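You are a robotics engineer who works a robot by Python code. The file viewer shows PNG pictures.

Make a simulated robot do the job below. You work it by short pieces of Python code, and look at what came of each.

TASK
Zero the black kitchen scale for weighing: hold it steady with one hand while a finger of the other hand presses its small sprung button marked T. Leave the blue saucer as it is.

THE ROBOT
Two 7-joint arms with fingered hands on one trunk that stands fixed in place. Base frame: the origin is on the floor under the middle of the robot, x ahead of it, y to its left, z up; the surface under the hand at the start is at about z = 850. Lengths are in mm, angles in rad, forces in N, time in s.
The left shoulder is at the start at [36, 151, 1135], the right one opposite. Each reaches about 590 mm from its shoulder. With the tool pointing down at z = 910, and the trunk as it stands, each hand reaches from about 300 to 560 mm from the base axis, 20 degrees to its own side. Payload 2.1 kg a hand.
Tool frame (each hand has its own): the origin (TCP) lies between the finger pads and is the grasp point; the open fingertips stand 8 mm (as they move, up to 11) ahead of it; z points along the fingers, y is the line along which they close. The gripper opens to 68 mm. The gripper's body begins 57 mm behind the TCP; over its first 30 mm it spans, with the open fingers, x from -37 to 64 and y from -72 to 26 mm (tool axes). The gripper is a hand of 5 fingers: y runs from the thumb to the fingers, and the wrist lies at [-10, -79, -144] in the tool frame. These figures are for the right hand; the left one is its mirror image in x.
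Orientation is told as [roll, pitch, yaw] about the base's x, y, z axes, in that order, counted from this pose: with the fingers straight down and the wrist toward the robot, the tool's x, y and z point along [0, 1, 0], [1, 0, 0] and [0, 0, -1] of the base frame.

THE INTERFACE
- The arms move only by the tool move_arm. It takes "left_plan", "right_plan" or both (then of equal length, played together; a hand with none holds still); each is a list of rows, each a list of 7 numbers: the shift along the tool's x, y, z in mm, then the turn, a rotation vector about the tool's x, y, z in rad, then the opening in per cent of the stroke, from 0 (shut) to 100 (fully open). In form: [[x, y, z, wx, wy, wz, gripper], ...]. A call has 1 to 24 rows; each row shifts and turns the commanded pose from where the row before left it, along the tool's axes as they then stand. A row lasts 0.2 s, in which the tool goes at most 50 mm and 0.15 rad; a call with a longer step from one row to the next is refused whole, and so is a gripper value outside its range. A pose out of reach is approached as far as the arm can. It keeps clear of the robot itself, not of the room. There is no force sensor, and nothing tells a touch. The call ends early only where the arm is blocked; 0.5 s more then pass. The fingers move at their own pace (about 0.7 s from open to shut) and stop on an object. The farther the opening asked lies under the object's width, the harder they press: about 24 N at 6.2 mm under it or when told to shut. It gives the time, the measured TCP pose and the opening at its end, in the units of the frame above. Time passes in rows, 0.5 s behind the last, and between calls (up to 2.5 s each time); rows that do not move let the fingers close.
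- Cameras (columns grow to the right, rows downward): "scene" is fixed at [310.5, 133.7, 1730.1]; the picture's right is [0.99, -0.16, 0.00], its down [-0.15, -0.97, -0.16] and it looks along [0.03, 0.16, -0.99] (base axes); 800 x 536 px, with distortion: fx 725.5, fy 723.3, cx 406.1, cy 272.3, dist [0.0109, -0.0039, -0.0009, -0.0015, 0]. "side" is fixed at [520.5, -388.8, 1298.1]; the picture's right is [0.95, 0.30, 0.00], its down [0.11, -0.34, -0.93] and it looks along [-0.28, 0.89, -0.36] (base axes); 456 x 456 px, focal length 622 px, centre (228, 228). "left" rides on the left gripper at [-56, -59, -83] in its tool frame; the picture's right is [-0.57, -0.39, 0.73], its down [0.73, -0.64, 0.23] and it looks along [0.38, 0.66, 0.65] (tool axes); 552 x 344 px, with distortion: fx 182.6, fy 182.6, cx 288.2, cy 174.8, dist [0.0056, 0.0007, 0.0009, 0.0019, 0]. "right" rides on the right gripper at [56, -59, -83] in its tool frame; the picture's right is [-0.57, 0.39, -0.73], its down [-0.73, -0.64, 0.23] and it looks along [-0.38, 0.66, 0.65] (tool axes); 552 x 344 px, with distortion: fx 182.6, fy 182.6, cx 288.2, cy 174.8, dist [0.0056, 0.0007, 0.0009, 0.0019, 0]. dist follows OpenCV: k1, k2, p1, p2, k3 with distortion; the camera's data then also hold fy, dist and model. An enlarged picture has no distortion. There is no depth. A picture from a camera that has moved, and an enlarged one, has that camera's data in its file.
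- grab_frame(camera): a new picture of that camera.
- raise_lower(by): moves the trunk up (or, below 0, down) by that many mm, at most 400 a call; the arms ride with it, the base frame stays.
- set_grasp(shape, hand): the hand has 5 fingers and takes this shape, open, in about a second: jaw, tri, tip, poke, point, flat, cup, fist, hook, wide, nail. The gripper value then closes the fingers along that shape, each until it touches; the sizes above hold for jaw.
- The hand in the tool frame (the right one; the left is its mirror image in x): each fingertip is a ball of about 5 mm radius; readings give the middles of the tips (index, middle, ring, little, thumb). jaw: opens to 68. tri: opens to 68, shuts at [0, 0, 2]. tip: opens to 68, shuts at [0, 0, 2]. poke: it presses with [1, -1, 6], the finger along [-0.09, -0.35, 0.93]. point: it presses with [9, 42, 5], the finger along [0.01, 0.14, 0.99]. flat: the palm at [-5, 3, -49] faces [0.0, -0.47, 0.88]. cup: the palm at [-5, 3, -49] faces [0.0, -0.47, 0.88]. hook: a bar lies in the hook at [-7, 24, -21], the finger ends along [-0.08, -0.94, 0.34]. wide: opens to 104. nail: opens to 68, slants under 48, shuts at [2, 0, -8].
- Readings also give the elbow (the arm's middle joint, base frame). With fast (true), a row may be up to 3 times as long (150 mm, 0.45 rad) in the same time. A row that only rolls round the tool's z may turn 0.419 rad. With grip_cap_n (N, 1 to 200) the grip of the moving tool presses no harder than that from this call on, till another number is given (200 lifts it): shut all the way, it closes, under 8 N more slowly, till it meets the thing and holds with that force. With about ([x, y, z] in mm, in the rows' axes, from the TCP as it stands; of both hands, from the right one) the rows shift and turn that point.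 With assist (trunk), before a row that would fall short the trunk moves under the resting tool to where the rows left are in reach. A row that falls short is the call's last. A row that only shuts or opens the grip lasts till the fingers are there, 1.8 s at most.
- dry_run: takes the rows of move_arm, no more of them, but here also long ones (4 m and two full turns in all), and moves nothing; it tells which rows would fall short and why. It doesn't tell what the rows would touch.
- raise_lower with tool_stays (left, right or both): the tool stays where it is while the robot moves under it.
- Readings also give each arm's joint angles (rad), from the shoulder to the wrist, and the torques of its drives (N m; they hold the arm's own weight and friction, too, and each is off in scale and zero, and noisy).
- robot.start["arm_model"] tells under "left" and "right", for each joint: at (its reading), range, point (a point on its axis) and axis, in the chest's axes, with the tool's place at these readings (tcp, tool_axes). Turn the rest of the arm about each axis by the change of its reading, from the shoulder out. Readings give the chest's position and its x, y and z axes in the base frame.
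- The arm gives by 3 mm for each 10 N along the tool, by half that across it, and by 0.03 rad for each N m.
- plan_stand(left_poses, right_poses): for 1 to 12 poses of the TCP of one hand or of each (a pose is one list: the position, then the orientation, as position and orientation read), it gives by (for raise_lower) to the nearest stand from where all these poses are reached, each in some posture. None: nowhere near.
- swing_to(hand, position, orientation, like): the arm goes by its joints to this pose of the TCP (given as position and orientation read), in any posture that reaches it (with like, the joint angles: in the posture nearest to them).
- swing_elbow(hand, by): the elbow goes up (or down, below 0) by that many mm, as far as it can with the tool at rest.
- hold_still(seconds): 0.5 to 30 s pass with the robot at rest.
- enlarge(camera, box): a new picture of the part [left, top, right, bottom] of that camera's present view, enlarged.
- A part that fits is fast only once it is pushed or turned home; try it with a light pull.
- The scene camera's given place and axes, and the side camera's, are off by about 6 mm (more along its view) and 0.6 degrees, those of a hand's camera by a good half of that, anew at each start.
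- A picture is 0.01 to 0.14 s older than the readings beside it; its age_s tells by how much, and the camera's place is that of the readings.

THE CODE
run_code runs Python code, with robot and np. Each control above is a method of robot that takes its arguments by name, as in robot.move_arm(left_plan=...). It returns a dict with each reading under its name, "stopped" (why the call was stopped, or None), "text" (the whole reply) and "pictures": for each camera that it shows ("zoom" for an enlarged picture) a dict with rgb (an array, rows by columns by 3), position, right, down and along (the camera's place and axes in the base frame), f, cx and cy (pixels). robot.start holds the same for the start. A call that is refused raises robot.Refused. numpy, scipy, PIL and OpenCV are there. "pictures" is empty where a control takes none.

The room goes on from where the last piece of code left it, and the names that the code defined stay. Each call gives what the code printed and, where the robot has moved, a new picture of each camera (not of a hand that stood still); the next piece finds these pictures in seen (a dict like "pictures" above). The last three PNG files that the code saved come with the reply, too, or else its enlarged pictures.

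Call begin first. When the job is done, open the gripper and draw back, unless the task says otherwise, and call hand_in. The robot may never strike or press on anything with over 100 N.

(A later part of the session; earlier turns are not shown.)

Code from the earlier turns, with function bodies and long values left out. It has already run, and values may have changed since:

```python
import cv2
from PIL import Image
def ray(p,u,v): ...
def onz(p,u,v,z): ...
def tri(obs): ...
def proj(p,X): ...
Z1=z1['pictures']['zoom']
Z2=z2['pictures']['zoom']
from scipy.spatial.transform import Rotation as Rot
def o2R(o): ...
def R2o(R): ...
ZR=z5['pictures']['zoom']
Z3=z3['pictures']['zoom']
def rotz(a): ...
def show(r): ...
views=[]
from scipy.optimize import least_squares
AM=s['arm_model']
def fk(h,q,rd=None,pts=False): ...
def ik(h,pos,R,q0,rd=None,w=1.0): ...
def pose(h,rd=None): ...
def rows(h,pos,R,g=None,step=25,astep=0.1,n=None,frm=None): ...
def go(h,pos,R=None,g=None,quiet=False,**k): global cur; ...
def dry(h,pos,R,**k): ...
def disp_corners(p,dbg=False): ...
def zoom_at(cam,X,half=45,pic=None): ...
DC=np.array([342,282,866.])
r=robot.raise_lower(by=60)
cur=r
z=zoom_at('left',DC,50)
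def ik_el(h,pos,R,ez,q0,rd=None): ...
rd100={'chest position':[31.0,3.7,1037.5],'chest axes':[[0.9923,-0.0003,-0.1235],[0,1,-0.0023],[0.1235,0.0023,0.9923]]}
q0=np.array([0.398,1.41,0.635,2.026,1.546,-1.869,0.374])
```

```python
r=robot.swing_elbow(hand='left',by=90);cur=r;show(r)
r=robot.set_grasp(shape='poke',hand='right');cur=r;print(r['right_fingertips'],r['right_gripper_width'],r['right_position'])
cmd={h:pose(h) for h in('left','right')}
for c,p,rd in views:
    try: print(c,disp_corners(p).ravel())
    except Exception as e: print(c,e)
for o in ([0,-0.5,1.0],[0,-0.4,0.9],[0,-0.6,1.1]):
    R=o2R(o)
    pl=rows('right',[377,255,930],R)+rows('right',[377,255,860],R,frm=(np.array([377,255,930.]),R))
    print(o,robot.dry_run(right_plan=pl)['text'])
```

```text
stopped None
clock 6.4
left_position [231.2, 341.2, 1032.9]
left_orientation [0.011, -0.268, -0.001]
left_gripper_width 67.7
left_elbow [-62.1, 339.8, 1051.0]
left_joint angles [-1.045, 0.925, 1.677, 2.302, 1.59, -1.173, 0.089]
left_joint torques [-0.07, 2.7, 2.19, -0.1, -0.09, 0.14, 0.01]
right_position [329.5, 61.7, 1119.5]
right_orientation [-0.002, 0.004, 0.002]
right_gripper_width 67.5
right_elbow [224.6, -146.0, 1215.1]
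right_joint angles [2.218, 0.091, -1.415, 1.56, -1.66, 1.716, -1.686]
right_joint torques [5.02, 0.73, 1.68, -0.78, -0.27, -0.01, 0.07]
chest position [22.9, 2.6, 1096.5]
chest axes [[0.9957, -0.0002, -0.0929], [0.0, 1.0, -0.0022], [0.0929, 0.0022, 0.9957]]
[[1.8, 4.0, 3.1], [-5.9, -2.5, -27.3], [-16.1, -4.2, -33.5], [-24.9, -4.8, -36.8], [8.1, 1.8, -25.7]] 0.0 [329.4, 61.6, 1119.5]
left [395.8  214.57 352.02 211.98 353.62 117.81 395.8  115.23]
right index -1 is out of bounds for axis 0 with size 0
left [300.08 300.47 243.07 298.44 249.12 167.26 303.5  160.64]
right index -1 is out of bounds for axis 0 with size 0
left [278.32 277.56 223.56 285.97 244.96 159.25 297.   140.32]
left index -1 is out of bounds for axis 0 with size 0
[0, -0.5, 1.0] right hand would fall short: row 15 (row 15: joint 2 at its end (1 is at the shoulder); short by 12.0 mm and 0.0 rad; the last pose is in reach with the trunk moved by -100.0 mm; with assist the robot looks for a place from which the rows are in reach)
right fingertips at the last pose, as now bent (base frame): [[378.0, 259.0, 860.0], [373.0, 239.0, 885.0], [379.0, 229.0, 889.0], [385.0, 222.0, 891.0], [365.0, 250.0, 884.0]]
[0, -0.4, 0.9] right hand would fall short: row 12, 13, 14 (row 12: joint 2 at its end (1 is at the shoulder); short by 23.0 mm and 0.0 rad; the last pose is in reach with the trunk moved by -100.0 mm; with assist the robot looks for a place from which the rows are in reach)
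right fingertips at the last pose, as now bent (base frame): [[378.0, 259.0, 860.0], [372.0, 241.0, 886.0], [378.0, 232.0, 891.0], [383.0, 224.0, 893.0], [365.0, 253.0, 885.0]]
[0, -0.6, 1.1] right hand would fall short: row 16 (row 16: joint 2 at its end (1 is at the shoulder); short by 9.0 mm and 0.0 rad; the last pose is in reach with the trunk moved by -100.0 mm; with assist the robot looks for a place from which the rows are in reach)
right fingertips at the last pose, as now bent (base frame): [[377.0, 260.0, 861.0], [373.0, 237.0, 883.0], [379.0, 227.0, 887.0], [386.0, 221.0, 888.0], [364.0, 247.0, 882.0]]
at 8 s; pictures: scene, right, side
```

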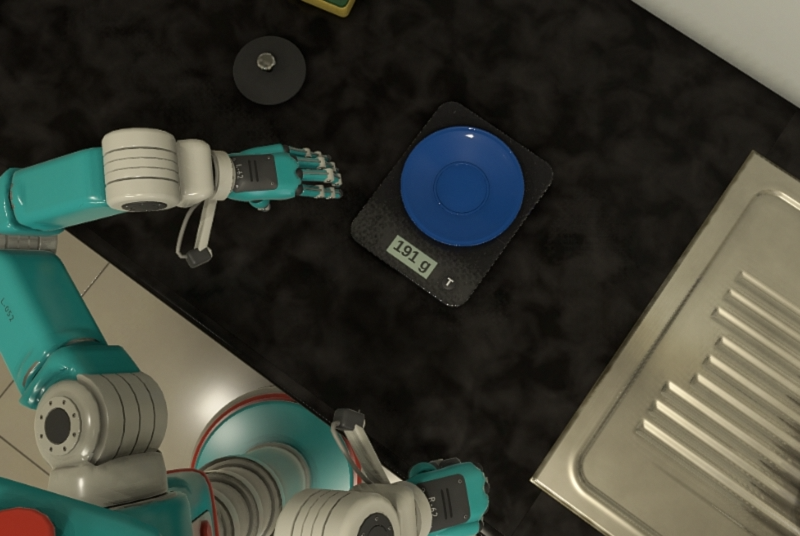

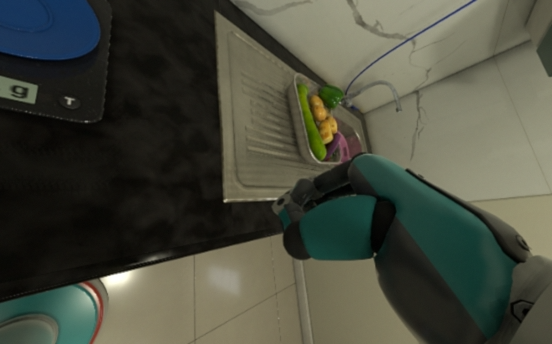

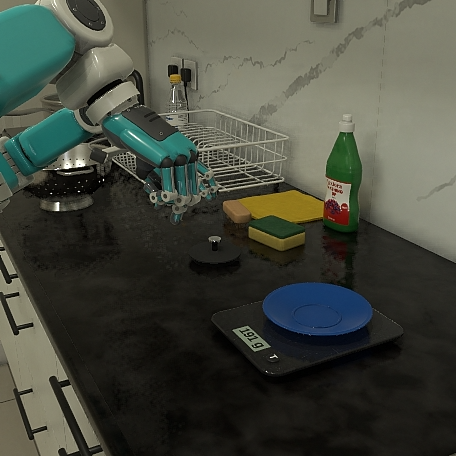

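```python
RP=o2R([0,-0.5,1.0])
print(dry('right',[345,170,1030],RP))
pm=(cmd['right'][0]+np.array([345,170,1030]))/2
r=go('right',pm,o2R([0,-0.25,0.5]))
z=zoom_at('right',DC,55);views.append(('right',z,cur))
if not r['stopped'] and r['right_elbow'][2]>1020:
    r=go('right',[345,170,1030],RP)
    z=zoom_at('right',DC,55);views.append(('right',z,cur))
print(r['right_fingertips'],r['right_joint angles'])
```

```text
every row is in reach
right fingertips at the last pose, as now bent (base frame): [[345.0, 174.0, 1030.0], [340.0, 153.0, 1054.0], [346.0, 144.0, 1059.0], [353.0, 137.0, 1061.0], [332.0, 165.0, 1054.0]]
right stopped None at [ 335.2  114.7 1074.8] err [-2.   -1.1   0.05] ori [-0.001, -0.255, 0.498] w 0.0 elbow [243.2, -149.6, 1178.6] tq [5.48, 0.63, 2.11, -0.7, -0.25, -0.02, 0.02]
right stopped None at [ 344.9  169.8 1029.6] err [-0.1 -0.2 -0.4] ori [-0.005, -0.5, 1.004] w 0.0 elbow [259.8, -155.8, 1121.5] tq [5.31, 0.56, 2.88, 0.05, -0.27, -0.12, 0.07]
[[2.1, -1.0, 0.8], [-5.3, -2.9, -31.0], [-17.1, -4.7, -35.9], [-23.6, -4.8, -41.1], [3.6, -1.7, -26.7]] [1.787, 0.145, -1.593, 1.765, -2.388, 0.716, -2.066]
at 12 s; pictures: scene, right, side, 069_zoom.png, 072_zoom.png
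```

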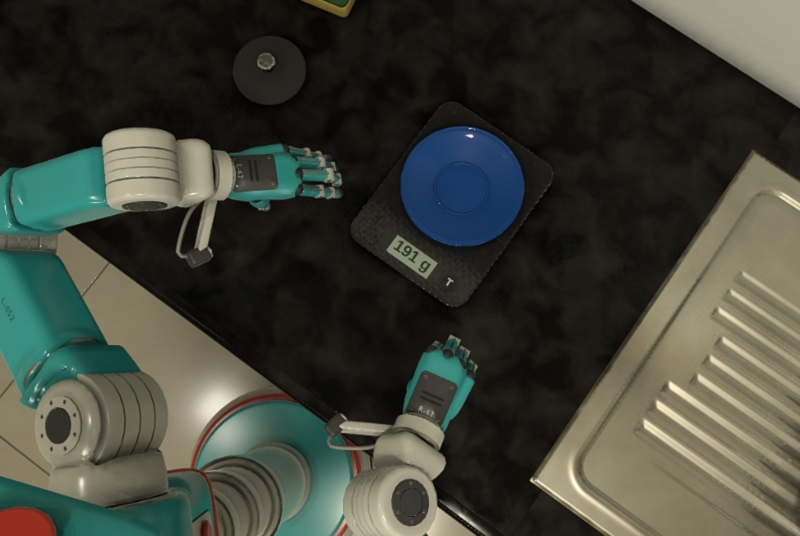

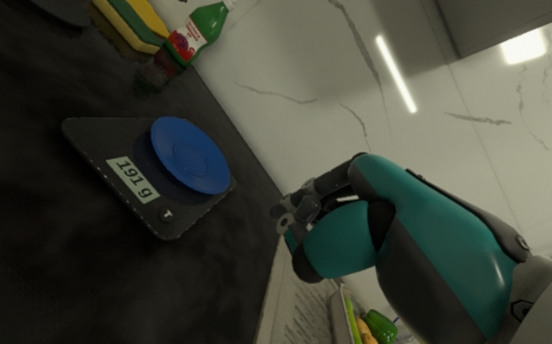

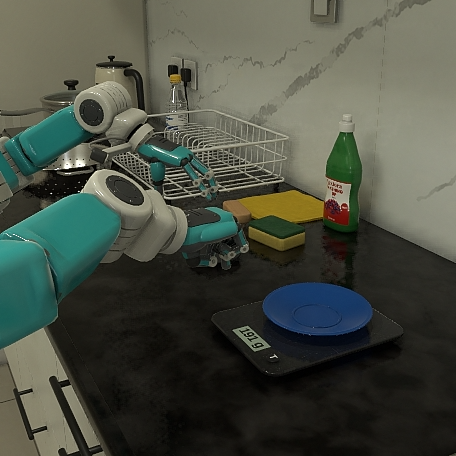

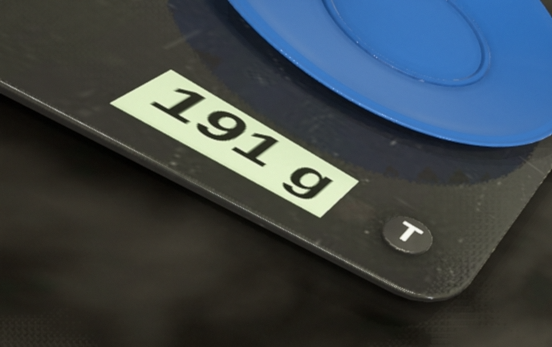

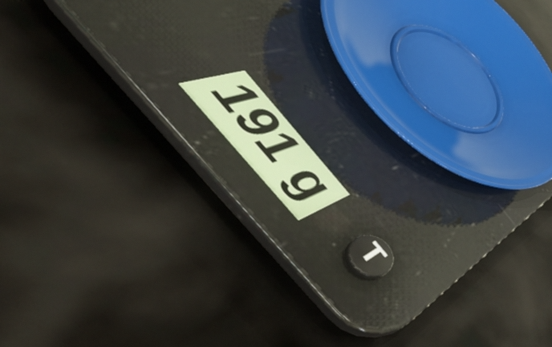

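```python
import inspect
def disp_corners(p,cen0=None):
    from scipy.ndimage import map_coordinates as mc
    im=p['rgb'].astype(float);R_,G,B=im[...,0],im[...,1],im[...,2]
    m=((G>150)&(R_>0.8*G)&(R_>B-6)).astype(np.uint8)
    m=cv2.morphologyEx(m,cv2.MORPH_OPEN,np.ones((2,2),np.uint8))
    cs,_=cv2.findContours(m,cv2.RETR_EXTERNAL,cv2.CHAIN_APPROX_NONE)
    c0=proj(p,DC)
    cs=[c for c in cs if cv2.contourArea(cv2.convexHull(c))>500]
    c=min(cs,key=lambda c:np.linalg.norm(c[:,0].mean(0)-c0))
    hull=cv2.convexHull(c)
    for e in np.arange(1,30,.5):
        ap=cv2.approxPolyDP(hull,e,True)
        if len(ap)<=4:break
    ap=ap[:,0].astype(float);cen=ap.mean(0);L=[]
    for i in range(4):
        a,b=ap[i],ap[(i+1)%4];d=(b-a)/np.linalg.norm(b-a);nn=np.array([-d[1],d[0]])
        if nn@(a-cen)<0: nn=-nn
        pts=[]
        for t in np.linspace(.12,.88,25):
            x=a+(b-a)*t;ss=np.arange(-4,5.01,.1);pr=mc(G,[x[1]+ss*nn[1],x[0]+ss*nn[0]],order=1,mode='nearest')
            th=(pr.max()+pr[-5:].mean())/2;k=np.where(pr>=th)[0][-1];pts.append(x+ss[k]*nn)
        vx,vy,x0,y0=cv2.fitLine(np.array(pts,np.float32),cv2.DIST_HUBER,0,.01,.01).ravel()
        L.append(np.cross([x0,y0,1],[x0+vx*50,y0+vy*50,1]))
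    C=np.array([np.cross(L[i],L[(i+1)%4]) for i in range(4)]);C=C[:,:2]/C[:,2:]
    W=np.array([onz(p,*c,866) for c in C]);W-=W.mean(0)
    a=W[:,:2]@[.707,-.707];b=W[:,:2]@[.707,.707]
    idx=[int(np.argmax(sa*a/38+sb*b/12)) for sa,sb in((-1,-1),(1,-1),(1,1),(-1,1))]
    return C[idx]
Tpix={0:(374,78.5),1:(188,254),2:(277.5,110.5),3:(261,188),4:(276.5,99),5:(270,94.5),6:(408.5,233.5),7:(372,254.5)}
obs=[]  # cam,pic,pointidx,uv
for i,(c,p,rd) in enumerate(views):
    if i==4: continue
    if i not in(1,3):
        for j,uv in enumerate(disp_corners(p)): obs.append((c,p,j,uv))
    obs.append((c,p,4,np.array(Tpix[i])))
obs+= [('right',ZR,1,np.array([107,263.5])),('right',ZR,2,np.array([114,218.5])),('right',views[3][1],1,np.array([100,187])),('right',views[3][1],2,np.array([115,106.5]))]
for c,p,t in(('scene',Z1,(385.5,442)),('side',Z3,(282,269.5))):
    for j,uv in enumerate(disp_corners(p)): obs.append((c,p,j,uv))
    obs.append((c,p,4,np.array(t)))
cams=['left','right','scene','side']
def corr(p,e):
    M=np.array([p['right'],p['down'],p['along']]).T
    M2=M@Rot.from_rotvec(e[3:]).as_matrix();q=dict(p)
    q['position']=p['position']+M@e[:3];q['right'],q['down'],q['along']=M2.T
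    return q
def pts_of(x):
    cx,cy,cz,th,a,b=x[:6];u=np.array([np.cos(th),np.sin(th),0]);v=np.array([-u[1],u[0],0]);c=np.array([cx,cy,cz])
    return [c+sa*a*u+sb*b*v for sa,sb in((-1,-1),(1,-1),(1,1),(-1,1))]+[x[6:9]]
def BA():
    ids={};[ids.setdefault(id(p),len(ids)) for c,p,j,uv in obs]
    def f(x):
        P=pts_of(x);E=x[9:33].reshape(4,6);V=x[33:].reshape(-1,6);out=[]
        for c,p,j,uv in obs:
            q=corr(p,E[cams.index(c)]+V[ids[id(p)]]);out+=list((proj(q,P[j])-uv)/(0.8 if j<4 else 1.2))
        sg=np.array([[3]*3+[.006]*3]*2+[[5,5,9]+[.009]*3]*2)
        return np.r_[out,(E/sg).ravel(),(V/np.array([.5]*3+[.002]*3)).ravel()]
    x0=np.r_[342,282,866,-.785,36,12,377,255,869,np.zeros(24+6*len(ids))]
    o=least_squares(f,x0,x_scale='jac')
    sd=np.sqrt(np.diag(np.linalg.inv(o.jac.T@o.jac)))
    print(o.x[:9],'sd',sd[:9],'rms',np.sqrt(np.mean(o.fun[:2*len(obs)]**2)))
    E=o.x[9:33].reshape(4,6);print(E*[1,1,1,57.3,57.3,57.3])
    return o.x,dict(zip(cams,E))
X,EC=BA();print(X[3])
```

```text
[337.45 294.42 867.92  -0.78  30.    12.03 376.22 255.79 869.71] sd [1.13 1.78 2.25 0.   0.22 0.1  1.24 1.64 2.26] rms 0.3125262671593177
[[-0.89 -2.85 -0.62  0.11  0.07 -0.12]
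 [-1.32 -0.36  1.43  0.13  0.02 -0.  ]
 [-1.45 -1.19 -1.67  0.21 -0.24  0.04]
 [-0.17  1.79 -0.46 -0.26  0.09  0.12]]
-0.7833909064392739
at 12 s; pictures: none, as the robot has not moved
```

```python
TB=X[6:9].copy();ZT=X[2];th=X[3];U=np.array([np.cos(th),np.sin(th),0]);V=np.array([-U[1],U[0],0]);DC=X[:3].copy()
def loc(P): d=np.array(P)-DC;return np.array([d@U,d@V,d[2]])
def wor(a,b,z): return np.r_[(DC+a*U+b*V)[:2],z]
Zc=corr(Z1,EC['scene'])
for n,(u,v) in dict(far=(396,30),right=(626,192),near=(403,507),left=(159,335),le1=(200,270),le2=(330,92),fe1=(200,370),fe2=(340,470),re=(500,383),T=(386,442)).items():
    P=onz(Zc,u,v,ZT);print(n,P,loc(P))
Z2c=corr(Z2,EC['side'])
for zz in (880,885,890):
    a=[onz(Zc,*uv,zz) for uv in((278,228),(554,228),(416,92),(416,361))]
    b=[onz(Z2c,*uv,zz) for uv in((132,187),(365,203),(245,139),(250,250))]
    print(zz,loc(np.mean(a,0)),np.linalg.norm(a[0]-a[1]),loc(np.mean(b,0)))
z=robot.enlarge(camera='side',box=[200,290,300,390])['pictures']['zoom']
z_=robot.enlarge(camera='side',box=[310,310,410,390])['pictures']['zoom']
im=np.hstack([z['rgb'],z_['rgb']]).astype(float)/255
Image.fromarray((np.clip(im*2.2,0,1)**0.8*255).astype(np.uint8)).resize((1368,684)).save('under.png')
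```

```text
far [421.43 486.05 867.92] [-75.72 195.04   0.  ]
right [531.03 372.77 867.92] [ 81.87 192.11   0.  ]
near [380.02 219.83 867.92] [ 82.8  -22.81   0.  ]
left [264.57 333.59 867.92] [-79.28 -23.68   0.  ]
le1 [292.03 366.11 867.92] [-82.77  18.75   0.  ]
le2 [378.92 455.86 867.92] [-84.54 143.65   0.  ]
fe1 [283.76 310.84 867.92] [-49.63 -26.25   0.  ]
fe2 [349.96 244.84 867.92] [ 43.85 -26.3    0.  ]
re [443.25 278.09 867.92] [86.49 63.09  0.  ]
T [376.89 255.95 867.92] [55.1   0.57  0.  ]
880 [  0.36 104.9   12.08] 149.80822382991536 [ -9.1  110.88  12.08]
885 [  0.91 103.5   17.08] 148.9290056681178 [ -1.64 105.28  17.08]
890 [  1.45 102.1   22.08] 148.04978750632034 [ 5.82 99.68 22.08]
at 12 s; pictures: under.png
```

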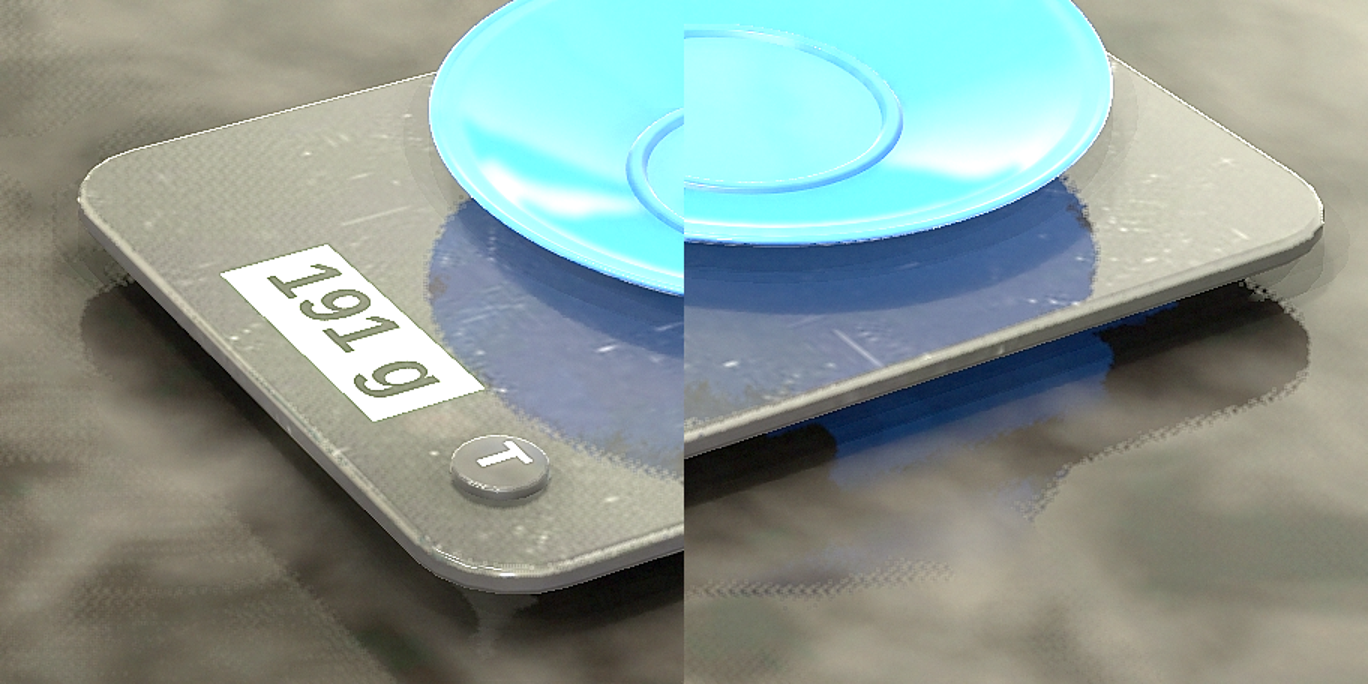

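```python
def go_safe(h,pos,R,n=3,emin=965,g=None):
    global cur
    p0,Ra=cmd[h];rv=Rot.from_matrix(Ra.T@R).as_rotvec();pos=np.array(pos,float)
    for i in range(1,n+1):
        r=go(h,p0+(pos-p0)*i/n,Ra@Rot.from_rotvec(rv*i/n).as_matrix(),g=g,step=15,astep=0.06)
        if r['stopped'] or r[h+'_elbow'][2]<emin: print('halt');return False
    return True
RL=o2R([0,0,0])
ok=go_safe('left',[292,331,990],RL,n=4,emin=990,g=25)
print(cur['left_joint angles'],cur['left_fingertips'])
```

```text
left stopped None at [ 246.7  337.8 1021.9] err [ 0.45 -0.93 -0.28] ori [0.009, -0.201, -0.002] w 16.8 elbow [-43.7, 351.6, 1055.2] tq [-0.27, 2.57, 2.6, -0.3, 0.02, 0.18, -0.01]
left stopped None at [ 260.4  336.2 1011.8] err [-1.1   0.05  0.35] ori [0.008, -0.133, 0.001] w 17.4 elbow [-23.8, 358.4, 1054.2] tq [0.04, 3.21, 2.96, 0.34, -0.01, 0.13, 0.03]
left stopped None at [ 275.5  333.3 1001.7] err [-1.25 -0.27  0.98] ori [0.009, -0.067, 0.0] w 17.4 elbow [-3.2, 365.8, 1065.8] tq [0.56, 3.05, 3.02, 0.56, 0.01, 0.1, 0.0]
left stopped None at [291.6 331.8 991.2] err [-0.4  0.8  1.2] ori [0.003, 0.0, -0.001] w 17.4 elbow [17.1, 366.6, 1069.6] tq [1.14, 4.35, 3.31, 0.49, -0.11, 0.12, 0.05]
[-0.84, 1.306, 1.237, 2.094, 1.393, -1.276, 0.283] [[-4.3, 12.7, 2.3], [6.7, 13.3, 2.4], [17.8, 13.2, -0.4], [27.9, 15.2, -7.8], [0.8, -12.6, 2.5]]
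at 16 s; pictures: scene, left, side
```

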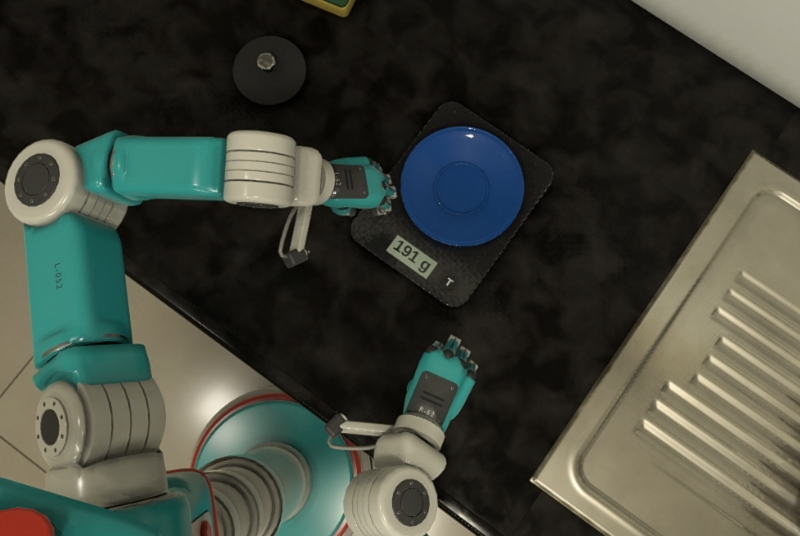

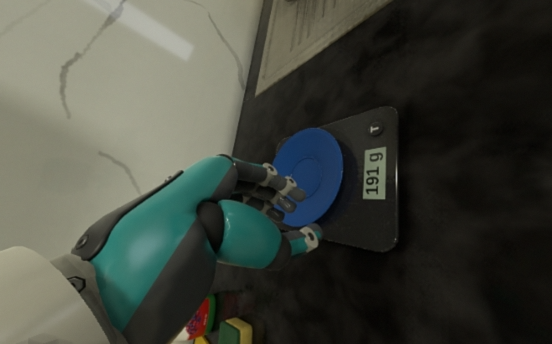

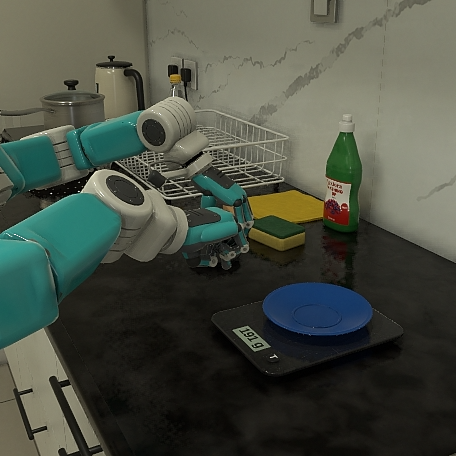

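```python
for d in(-35,-30):
    r=robot.raise_lower(by=d);cur=r;print(r['stopped'],r['left_position'],r['left_elbow'],r['right_position'],r['right_elbow'],r['chest position'])
    if r['stopped'] or r['left_elbow'][2]<990: break
cmd={h:pose(h) for h in('left','right')}
for c in('left','right'):
    z=zoom_at(c,DC+15*U,55);views.append((c,z,cur))
print(dry('left',[292,331,870],RL))
pl=rows('right',[376,256,920],RP)+rows('right',[376,256,862],RP,frm=(np.array([376,256,920.]),RP))
print(robot.dry_run(right_plan=pl)['text'])
```

```text
None [291.8, 330.6, 957.0] [37.6, 357.7, 987.1] [343.2, 170.7, 996.8] [265.0, -155.5, 1075.2] [27.8, 2.7, 1061.0]
every row is in reach
left fingertips at the last pose, as now bent (base frame): [[304.0, 326.0, 866.0], [304.0, 337.0, 866.0], [304.0, 348.0, 868.0], [306.0, 359.0, 876.0], [278.0, 330.0, 866.0]]
every row is in reach
right fingertips at the last pose, as now bent (base frame): [[374.0, 256.0, 859.0], [372.0, 237.0, 886.0], [379.0, 227.0, 890.0], [383.0, 222.0, 894.0], [365.0, 245.0, 883.0]]
at 17 s; pictures: scene, right, left, side, 083_zoom.png, 085_zoom.png
```

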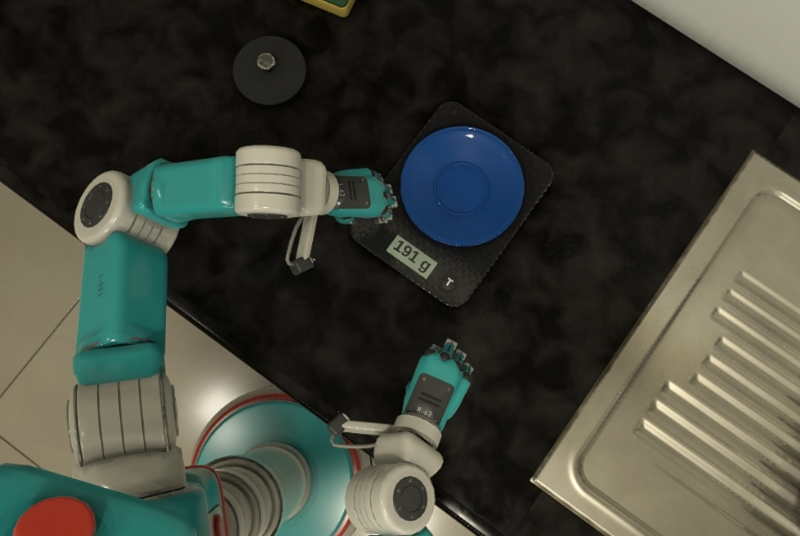

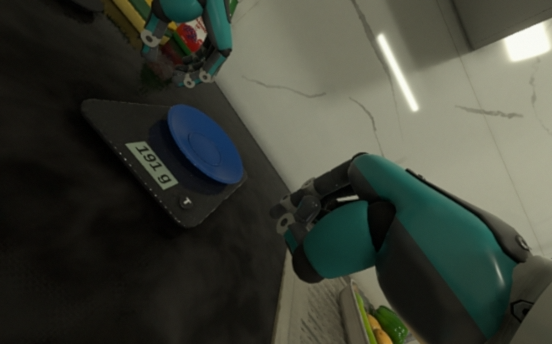

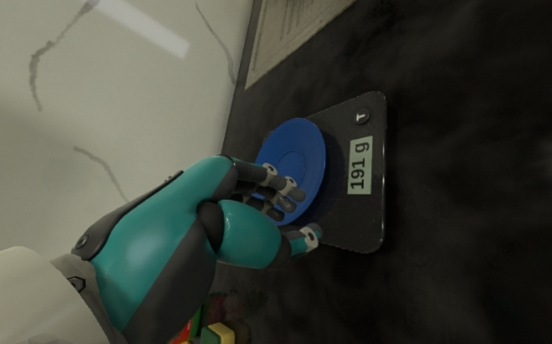

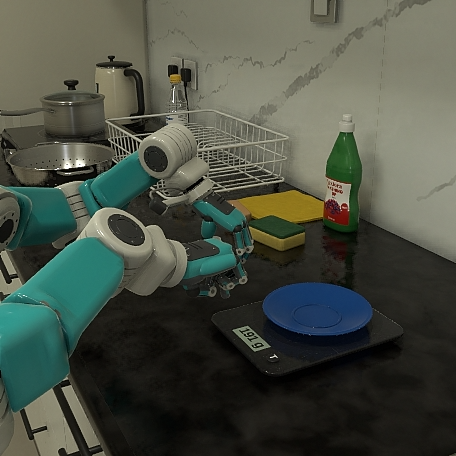

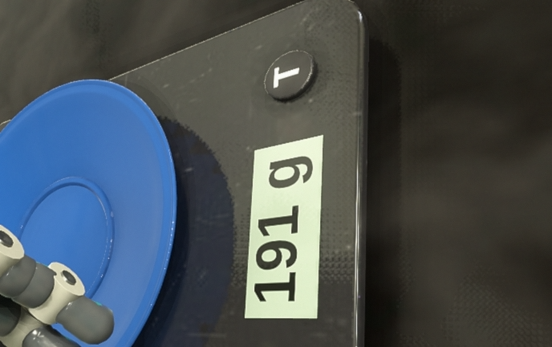

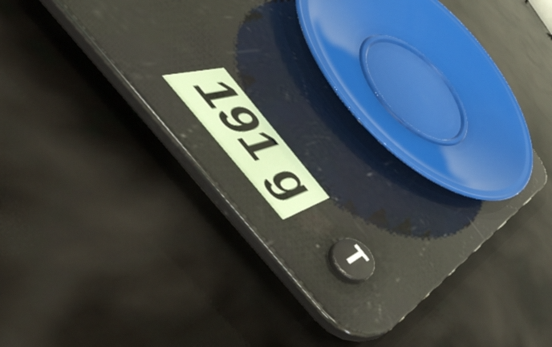

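```python
r=robot.swing_elbow(hand='left',by=45);cur=r;print(r['left_elbow'],r['left_joint angles'])
cmd={h:pose(h) for h in('left','right')}
ok=go_safe('left',[292,331,900],RL,n=3,emin=965)
if ok:
    ok=go_safe('right',[368,232,925],RP,n=4,emin=965)
print(cur['left_joint angles'],cur['right_joint angles'])
for c in('left','right'):
    z=zoom_at(c,DC+15*U,80);views.append((c,z,cur))
```

```text
[20.0, 364.3, 1023.9] [-0.686, 1.274, 1.138, 2.11, 1.372, -1.326, 0.272]
left stopped None at [290.8 331.8 935.8] err [-0.6   1.33 -1.67] ori [0.004, 0.0, -0.001] w 17.4 elbow [15.1, 365.7, 1026.1] tq [1.02, 3.53, 2.72, 0.09, -0.03, 0.15, -0.03]
left stopped None at [291.3 330.2 918.2] err [-0.4  -0.53 -0.53] ori [0.003, 0.0, -0.001] w 17.4 elbow [14.0, 363.0, 1022.0] tq [0.74, 3.31, 2.74, 0.89, -0.08, 0.19, 0.06]
left stopped None at [291.1 331.8 901.1] err [-0.9  0.8  1.1] ori [0.003, 0.0, -0.001] w 17.4 elbow [6.2, 365.4, 1019.1] tq [0.88, 4.48, 2.85, 0.26, -0.04, 0.14, 0.04]
right stopped None at [348.8 184.  977.2] err [-1.43 -1.2  -2.25] ori [-0.004, -0.502, 1.003] w 0.0 elbow [264.9, -140.3, 1066.3] tq [5.45, 0.54, 2.6, 0.37, -0.24, -0.05, 0.05]
right stopped None at [354.5 199.8 957.5] err [-1.65 -1.   -3.8 ] ori [-0.006, -0.5, 1.003] w 0.0 elbow [263.3, -124.2, 1053.3] tq [5.39, 0.25, 2.21, 0.39, -0.22, -0.08, 0.08]
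right stopped None at [361.8 215.6 939.5] err [-0.27 -0.8  -3.65] ori [-0.004, -0.502, 1.003] w 0.0 elbow [258.5, -109.7, 1039.6] tq [5.59, 0.24, 2.49, 0.51, -0.23, -0.08, 0.04]
right stopped None at [368.  232.2 922.4] err [ 0.   0.2 -2.6] ori [-0.004, -0.502, 1.003] w 0.0 elbow [253.1, -90.6, 1030.0] tq [5.49, -0.13, 1.98, 0.48, -0.21, -0.13, 0.08]
[-0.855, 1.23, 1.049, 2.126, 1.258, -1.093, 0.286] [1.548, -0.166, -1.639, 1.299, -2.566, 0.571, -2.143]
at 24 s; pictures: scene, right, left, side, 098_zoom.png, 100_zoom.png
```

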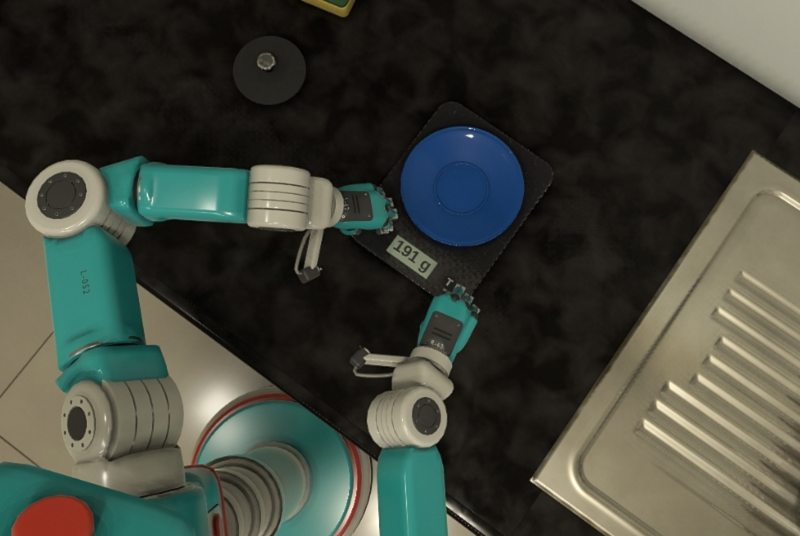

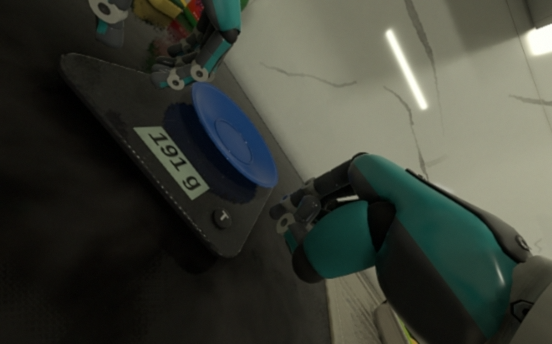

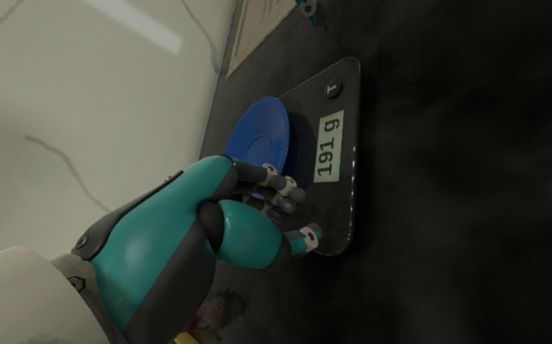

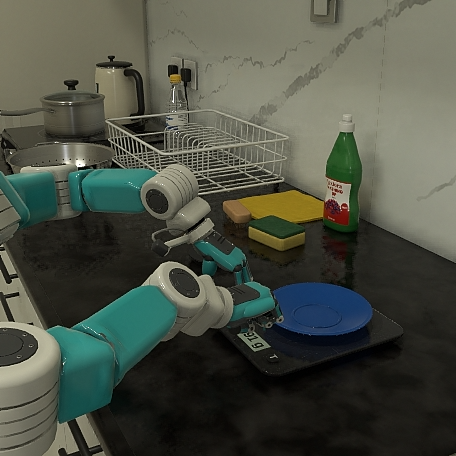

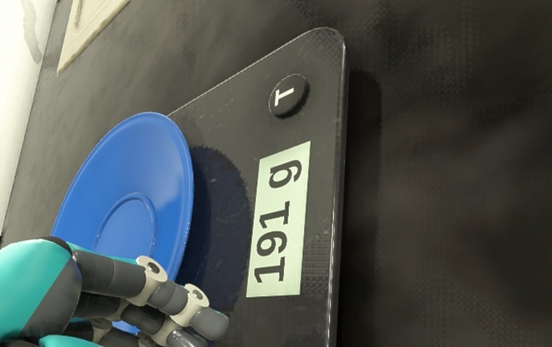

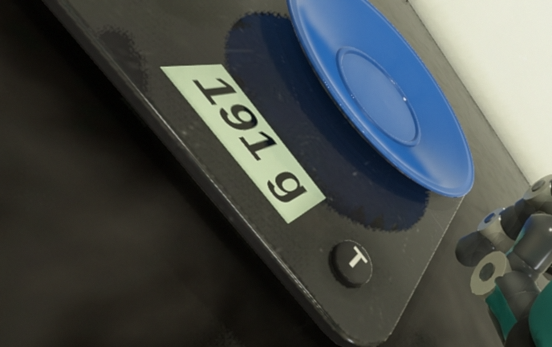

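```python
for i,t in {8:(288,74),9:(355,258),10:(287.5,93.5),11:(355,262)}.items():
    c,p,rd=views[i]
    try:
        cs=disp_corners(p);print(cs.ravel())
        for j,uv in enumerate(cs): obs.append((c,p,j,uv))
    except Exception as e: print(i,e)
    obs.append((c,p,4,np.array(t)))
X,EC=BA()
TB=X[6:9].copy();ZT=X[2];DC=X[:3].copy()
def tips(h,rd=None):
    rd=rd or cur;p,R=pose(h,rd);return np.array([p+R@np.array(t) for t in rd[h+'_fingertips']])
print(np.array([loc(t) for t in tips('left')]));print(np.array([loc(t) for t in tips('right')]))
z=robot.enlarge(camera='scene',box=[320,170,500,320])
```

```text
[316.61 317.86 322.51 134.53 254.27 149.86 244.18 317.56]
[161.23  74.9  282.52 219.26 329.24 197.1  223.31  67.18]
[299.06 294.06 309.9  140.31 259.43 159.04 245.56 296.7 ]
[159.33  66.25 287.56 223.41 325.6  197.44 220.87  63.88]
[337.36 295.41 868.01  -0.78  30.01  12.04 376.11 256.62 869.87] sd [0.95 1.31 1.76 0.   0.13 0.07 0.99 1.3  1.78] rms 0.35375309575570735
[[-2.26 -2.55 -0.81  0.06  0.12 -0.09]
 [-2.06 -0.87  0.24  0.18  0.15 -0.01]
 [-1.53 -1.43 -1.99  0.26 -0.25  0.07]
 [-0.37  1.51  0.17 -0.25  0.11  0.12]]
[[-46.35  -1.02  31.08]
 [-53.68   7.21  31.01]
 [-61.57  15.    33.85]
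 [-67.26  23.56  41.28]
 [-67.89 -15.24  30.9 ]]
[[ 64.37 -24.08  53.2 ]
 [ 75.11 -39.12  80.19]
 [ 87.46 -40.46  83.66]
 [ 94.35 -41.62  88.2 ]
 [ 65.76 -37.95  76.97]]
at 24 s; pictures: 102_zoom.png
```

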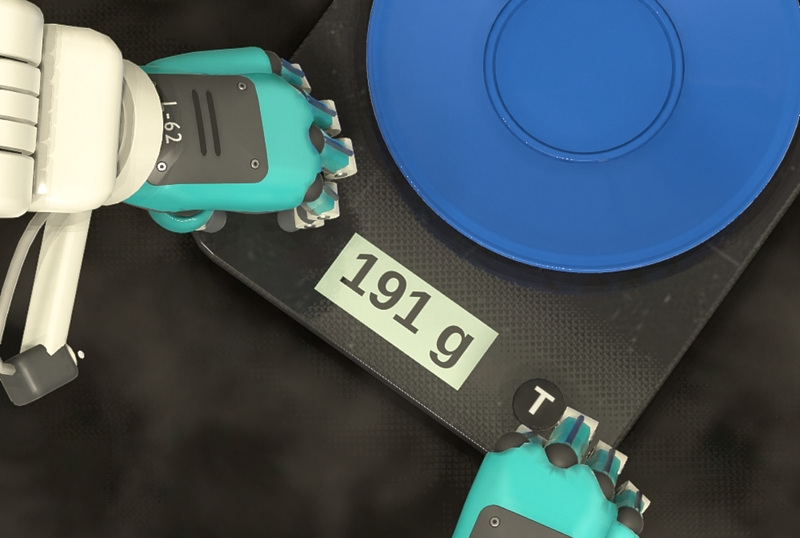

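```python
strip=[]
def peek(cam='left',half=80):
    z=zoom_at(cam,DC+15*U,half);strip.append(z['rgb']);return z
for zz in(888,880,877,875):
    r=go('left',[292,332,zz],RL,step=4)
    print(r['left_fingertips'])
    if r['stopped'] or r['left_elbow'][2]<965: break
    if zz<=880: peek('left',95)
```

```text
left stopped None at [292.3 332.1 887.6] err [ 0.3  0.1 -0.4] ori [0.003, 0.0, -0.001] w 17.4 elbow [9.0, 364.5, 1019.2] tq [0.64, 3.89, 2.76, 0.35, -0.02, 0.23, 0.01]
[[-4.3, 12.7, 2.3], [6.7, 13.3, 2.4], [17.8, 13.2, -0.4], [27.9, 15.2, -7.8], [0.8, -12.6, 2.5]]
left stopped None at [292.  332.  879.2] err [ 0.   0.  -0.8] ori [0.003, 0.0, -0.001] w 17.4 elbow [6.7, 360.0, 1012.1] tq [0.68, 3.44, 3.05, 0.7, -0.06, 0.2, 0.03]
[[-4.3, 12.7, 2.3], [6.7, 13.3, 2.4], [17.8, 13.2, -0.4], [27.9, 15.2, -7.8], [0.8, -12.6, 2.5]]
left stopped None at [291.5 331.7 875.1] err [-0.5 -0.3 -1.9] ori [0.003, 0.0, -0.001] w 17.4 elbow [6.7, 360.0, 1012.1] tq [0.68, 3.56, 3.03, 0.66, -0.03, 0.18, 0.01]
[[-4.3, 12.7, 2.3], [6.7, 13.3, 2.4], [17.8, 13.2, -0.4], [27.9, 15.2, -7.8], [0.8, -12.6, 2.5]]
left stopped None at [292.7 332.9 875.7] err [0.7 0.9 0.7] ori [0.003, 0.0, -0.001] w 17.5 elbow [8.0, 362.5, 1012.3] tq [0.15, 4.09, 1.91, 0.06, -0.07, 0.02, 0.0]
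[[-4.3, 12.7, 2.3], [6.7, 13.3, 2.4], [17.8, 13.2, -0.4], [27.9, 15.2, -7.8], [0.8, -12.6, 2.5]]
at 27 s; pictures: scene, left, side, 106_zoom.png, 109_zoom.png, 112_zoom.png
```

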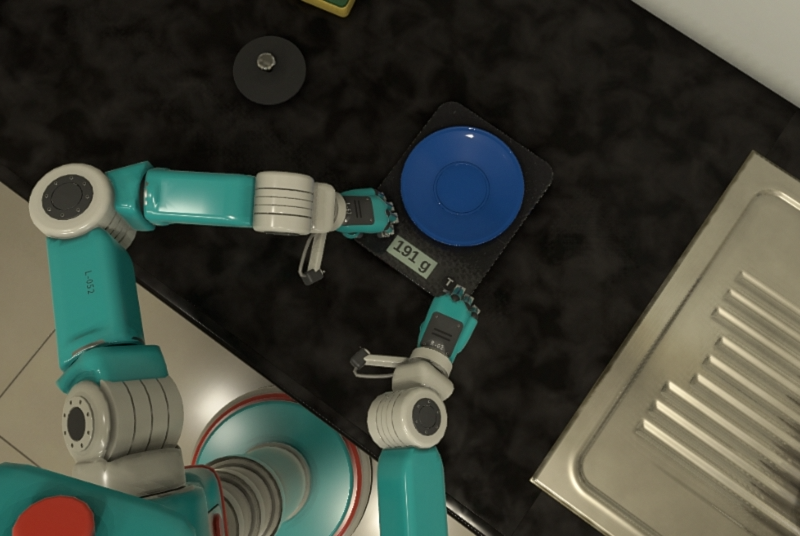

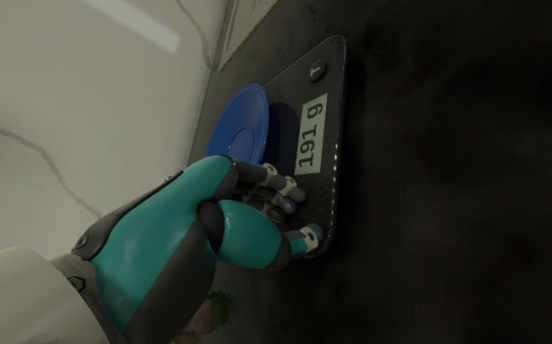

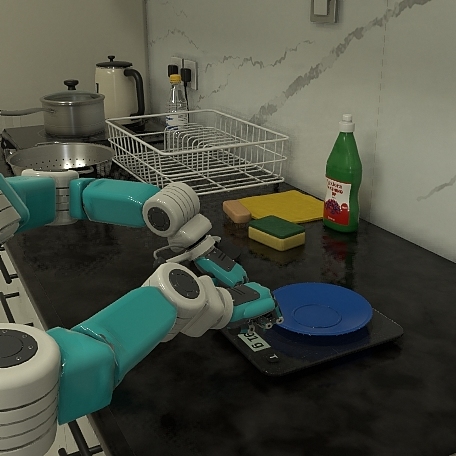

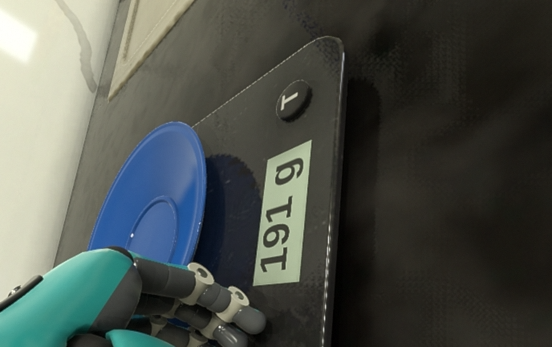

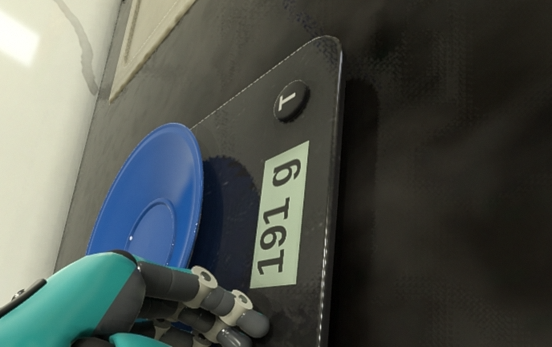

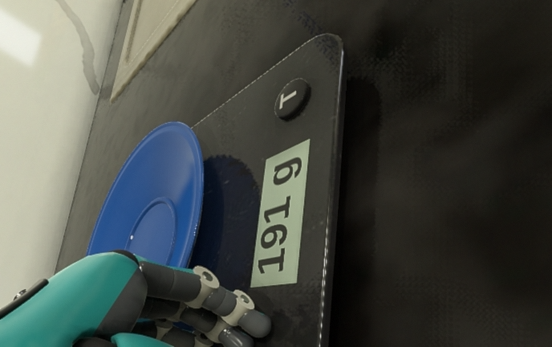

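```python
for zz in(873.5,872.5):
    r=go('left',[292,332,zz],RL,step=4)
    print(r['left_fingertips'])
    if r['stopped']: break
r=robot.hold_still(seconds=1.5);cur=r;print(r['left_position'],r['left_joint torques'])
peek('left',95)
p=robot.grab_frame(camera='right')['pictures']['right']
z=zoom_at('right',tips('left')[:3].mean(0)*.5+tips('left')[4]*.5,50,pic=p)
z=robot.enlarge(camera='scene',box=[335,85,575,325])
```

```text
left stopped None at [292.7 332.9 875.6] err [0.7 0.9 2.1] ori [0.004, -0.002, -0.001] w 17.9 elbow [3.4, 362.8, 1012.5] tq [0.18, 3.89, 1.38, 0.17, 0.06, -0.06, -0.04]
[[-4.3, 12.7, 2.3], [6.7, 13.3, 2.4], [17.8, 13.2, -0.4], [27.9, 15.2, -7.8], [0.8, -12.6, 2.5]]
left stopped None at [293.1 332.9 876. ] err [1.1 0.9 3.5] ori [0.004, -0.002, -0.001] w 15.3 elbow [8.6, 363.6, 1014.2] tq [-0.78, 3.3, -0.7, -0.54, 0.0, -0.46, -0.05]
[[-3.2, 12.5, 2.9], [6.7, 13.3, 2.4], [17.8, 13.2, -0.4], [27.9, 15.2, -7.8], [0.5, -13.4, 2.0]]
[293.4, 332.0, 876.0] [-1.07, 2.11, 0.1, 0.06, 0.05, -0.46, -0.03]
at 29 s; pictures: scene, side, 118_zoom.png, 120_zoom.png, 121_zoom.png
```

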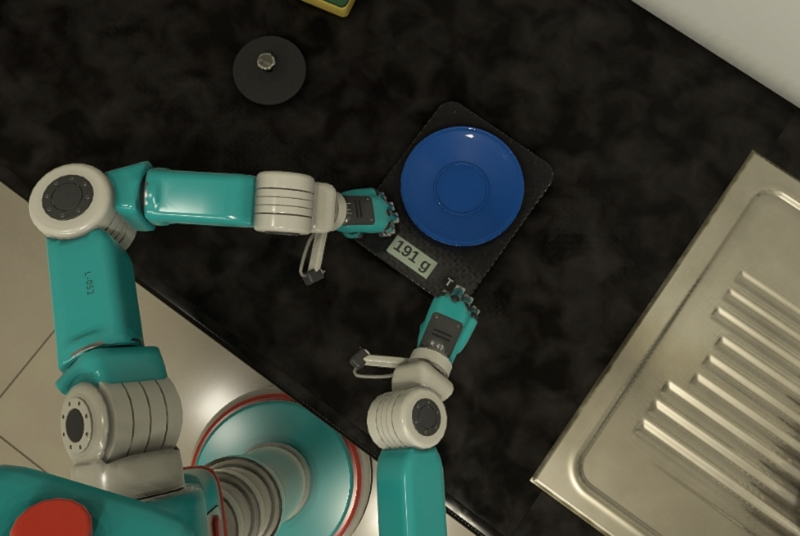

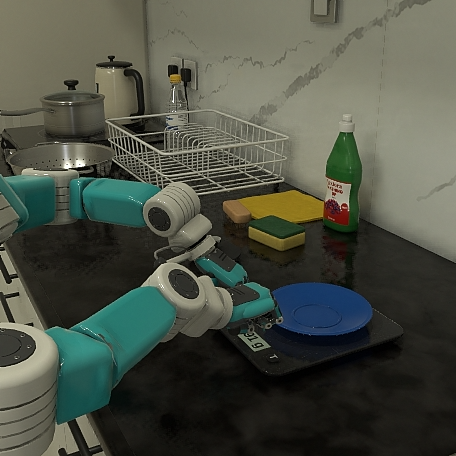

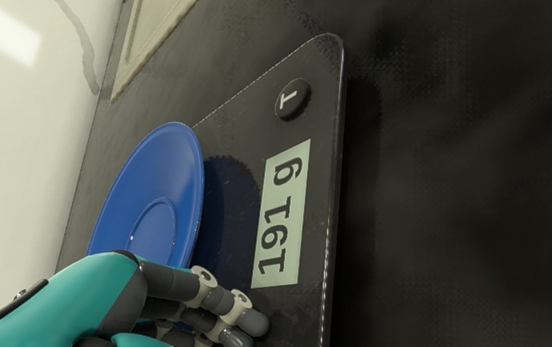

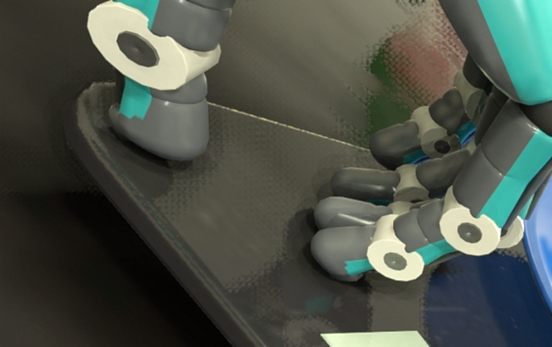

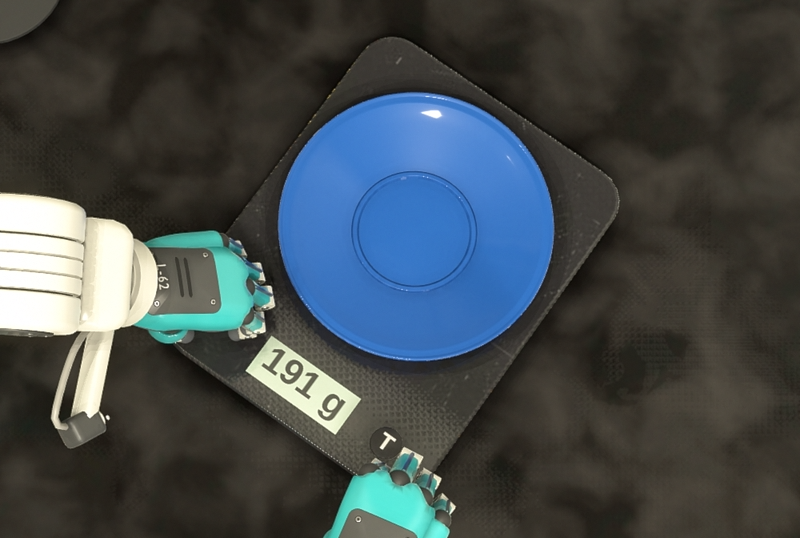

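```python
tipR=np.array(cur['right_fingertips'][0]);print(tipR)
def tcp_for(tipc): return np.array(tipc,float)-RP@tipR
ok=go_safe('right',tcp_for([TB[0],TB[1],905]),RP,n=2,emin=960)
if ok: ok=go_safe('right',tcp_for([TB[0],TB[1],887]),RP,n=2,emin=960)
print(tips('right'),TB,cur['right_joint angles'],cur['left_position'],cur['left_joint torques'])
tp=tips('right')[0]
za=zoom_at('left',(TB+tp)/2,32);zb=zoom_at('right',(TB+tp)/2,45);zc=zoom_at('side',(TB+tp)/2,38)
for n,z,c in(('a',za,'left'),('b',zb,'right'),('c',zc,'side')):
    q=corr(z,EC[c]);im=z['rgb'].copy()
    for P,col in((tp,(255,0,0)),(TB,(0,255,0))):
        u,v=proj(q,P);cv2.drawMarker(im,(int(u),int(v)),col,cv2.MARKER_CROSS,10,1)
    u,v=proj(q,tp);cv2.circle(im,(int(u),int(v)),int(5*q['f']/((tp-q['position'])@q['along'])),(255,0,0),1)
    Image.fromarray(im).save(f'aim_{n}.png')
```

```text
[ 2.1 -1.   0.8]
right stopped None at [374.  243.  912.3] err [ 0.93 -0.95 -3.29] ori [-0.004, -0.502, 1.003] w 0.0 elbow [247.7, -74.8, 1029.5] tq [5.99, -0.12, 2.22, 0.73, -0.24, -0.06, 0.06]
right stopped None at [378.3 255.2 904.2] err [ 0.16 -0.7  -1.98] ori [-0.004, -0.502, 1.003] w 0.0 elbow [238.7, -58.9, 1017.5] tq [6.21, -1.07, 1.5, 0.27, -0.07, -0.18, 0.01]
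right stopped None at [376.8 255.3 893.8] err [-1.34 -0.6  -3.38] ori [-0.004, -0.502, 1.003] w 0.0 elbow [236.9, -55.7, 1013.3] tq [5.34, -1.41, 1.51, 0.43, -0.04, -0.18, 0.0]
right stopped None at [378.2 256.1 885.5] err [ 0.06  0.2  -2.68] ori [-0.004, -0.502, 1.003] w 0.0 elbow [234.8, -51.4, 1008.9] tq [5.26, -1.34, 1.47, 0.4, -0.06, -0.15, 0.03]
[[376.17 256.82 884.31]
 [373.17 238.59 911.3 ]
 [380.97 228.92 914.77]
 [385.04 223.24 919.3 ]
 [367.37 246.01 908.07]] [376.11 256.62 869.87] [1.424, -0.346, -1.662, 0.941, -2.548, 0.41, -2.272] [293.2, 332.1, 875.7] [-0.88, 2.14, 0.0, 0.37, -0.02, -0.34, -0.02]
at 32 s; pictures: scene, right, side, aim_a.png, aim_b.png, aim_c.png
```

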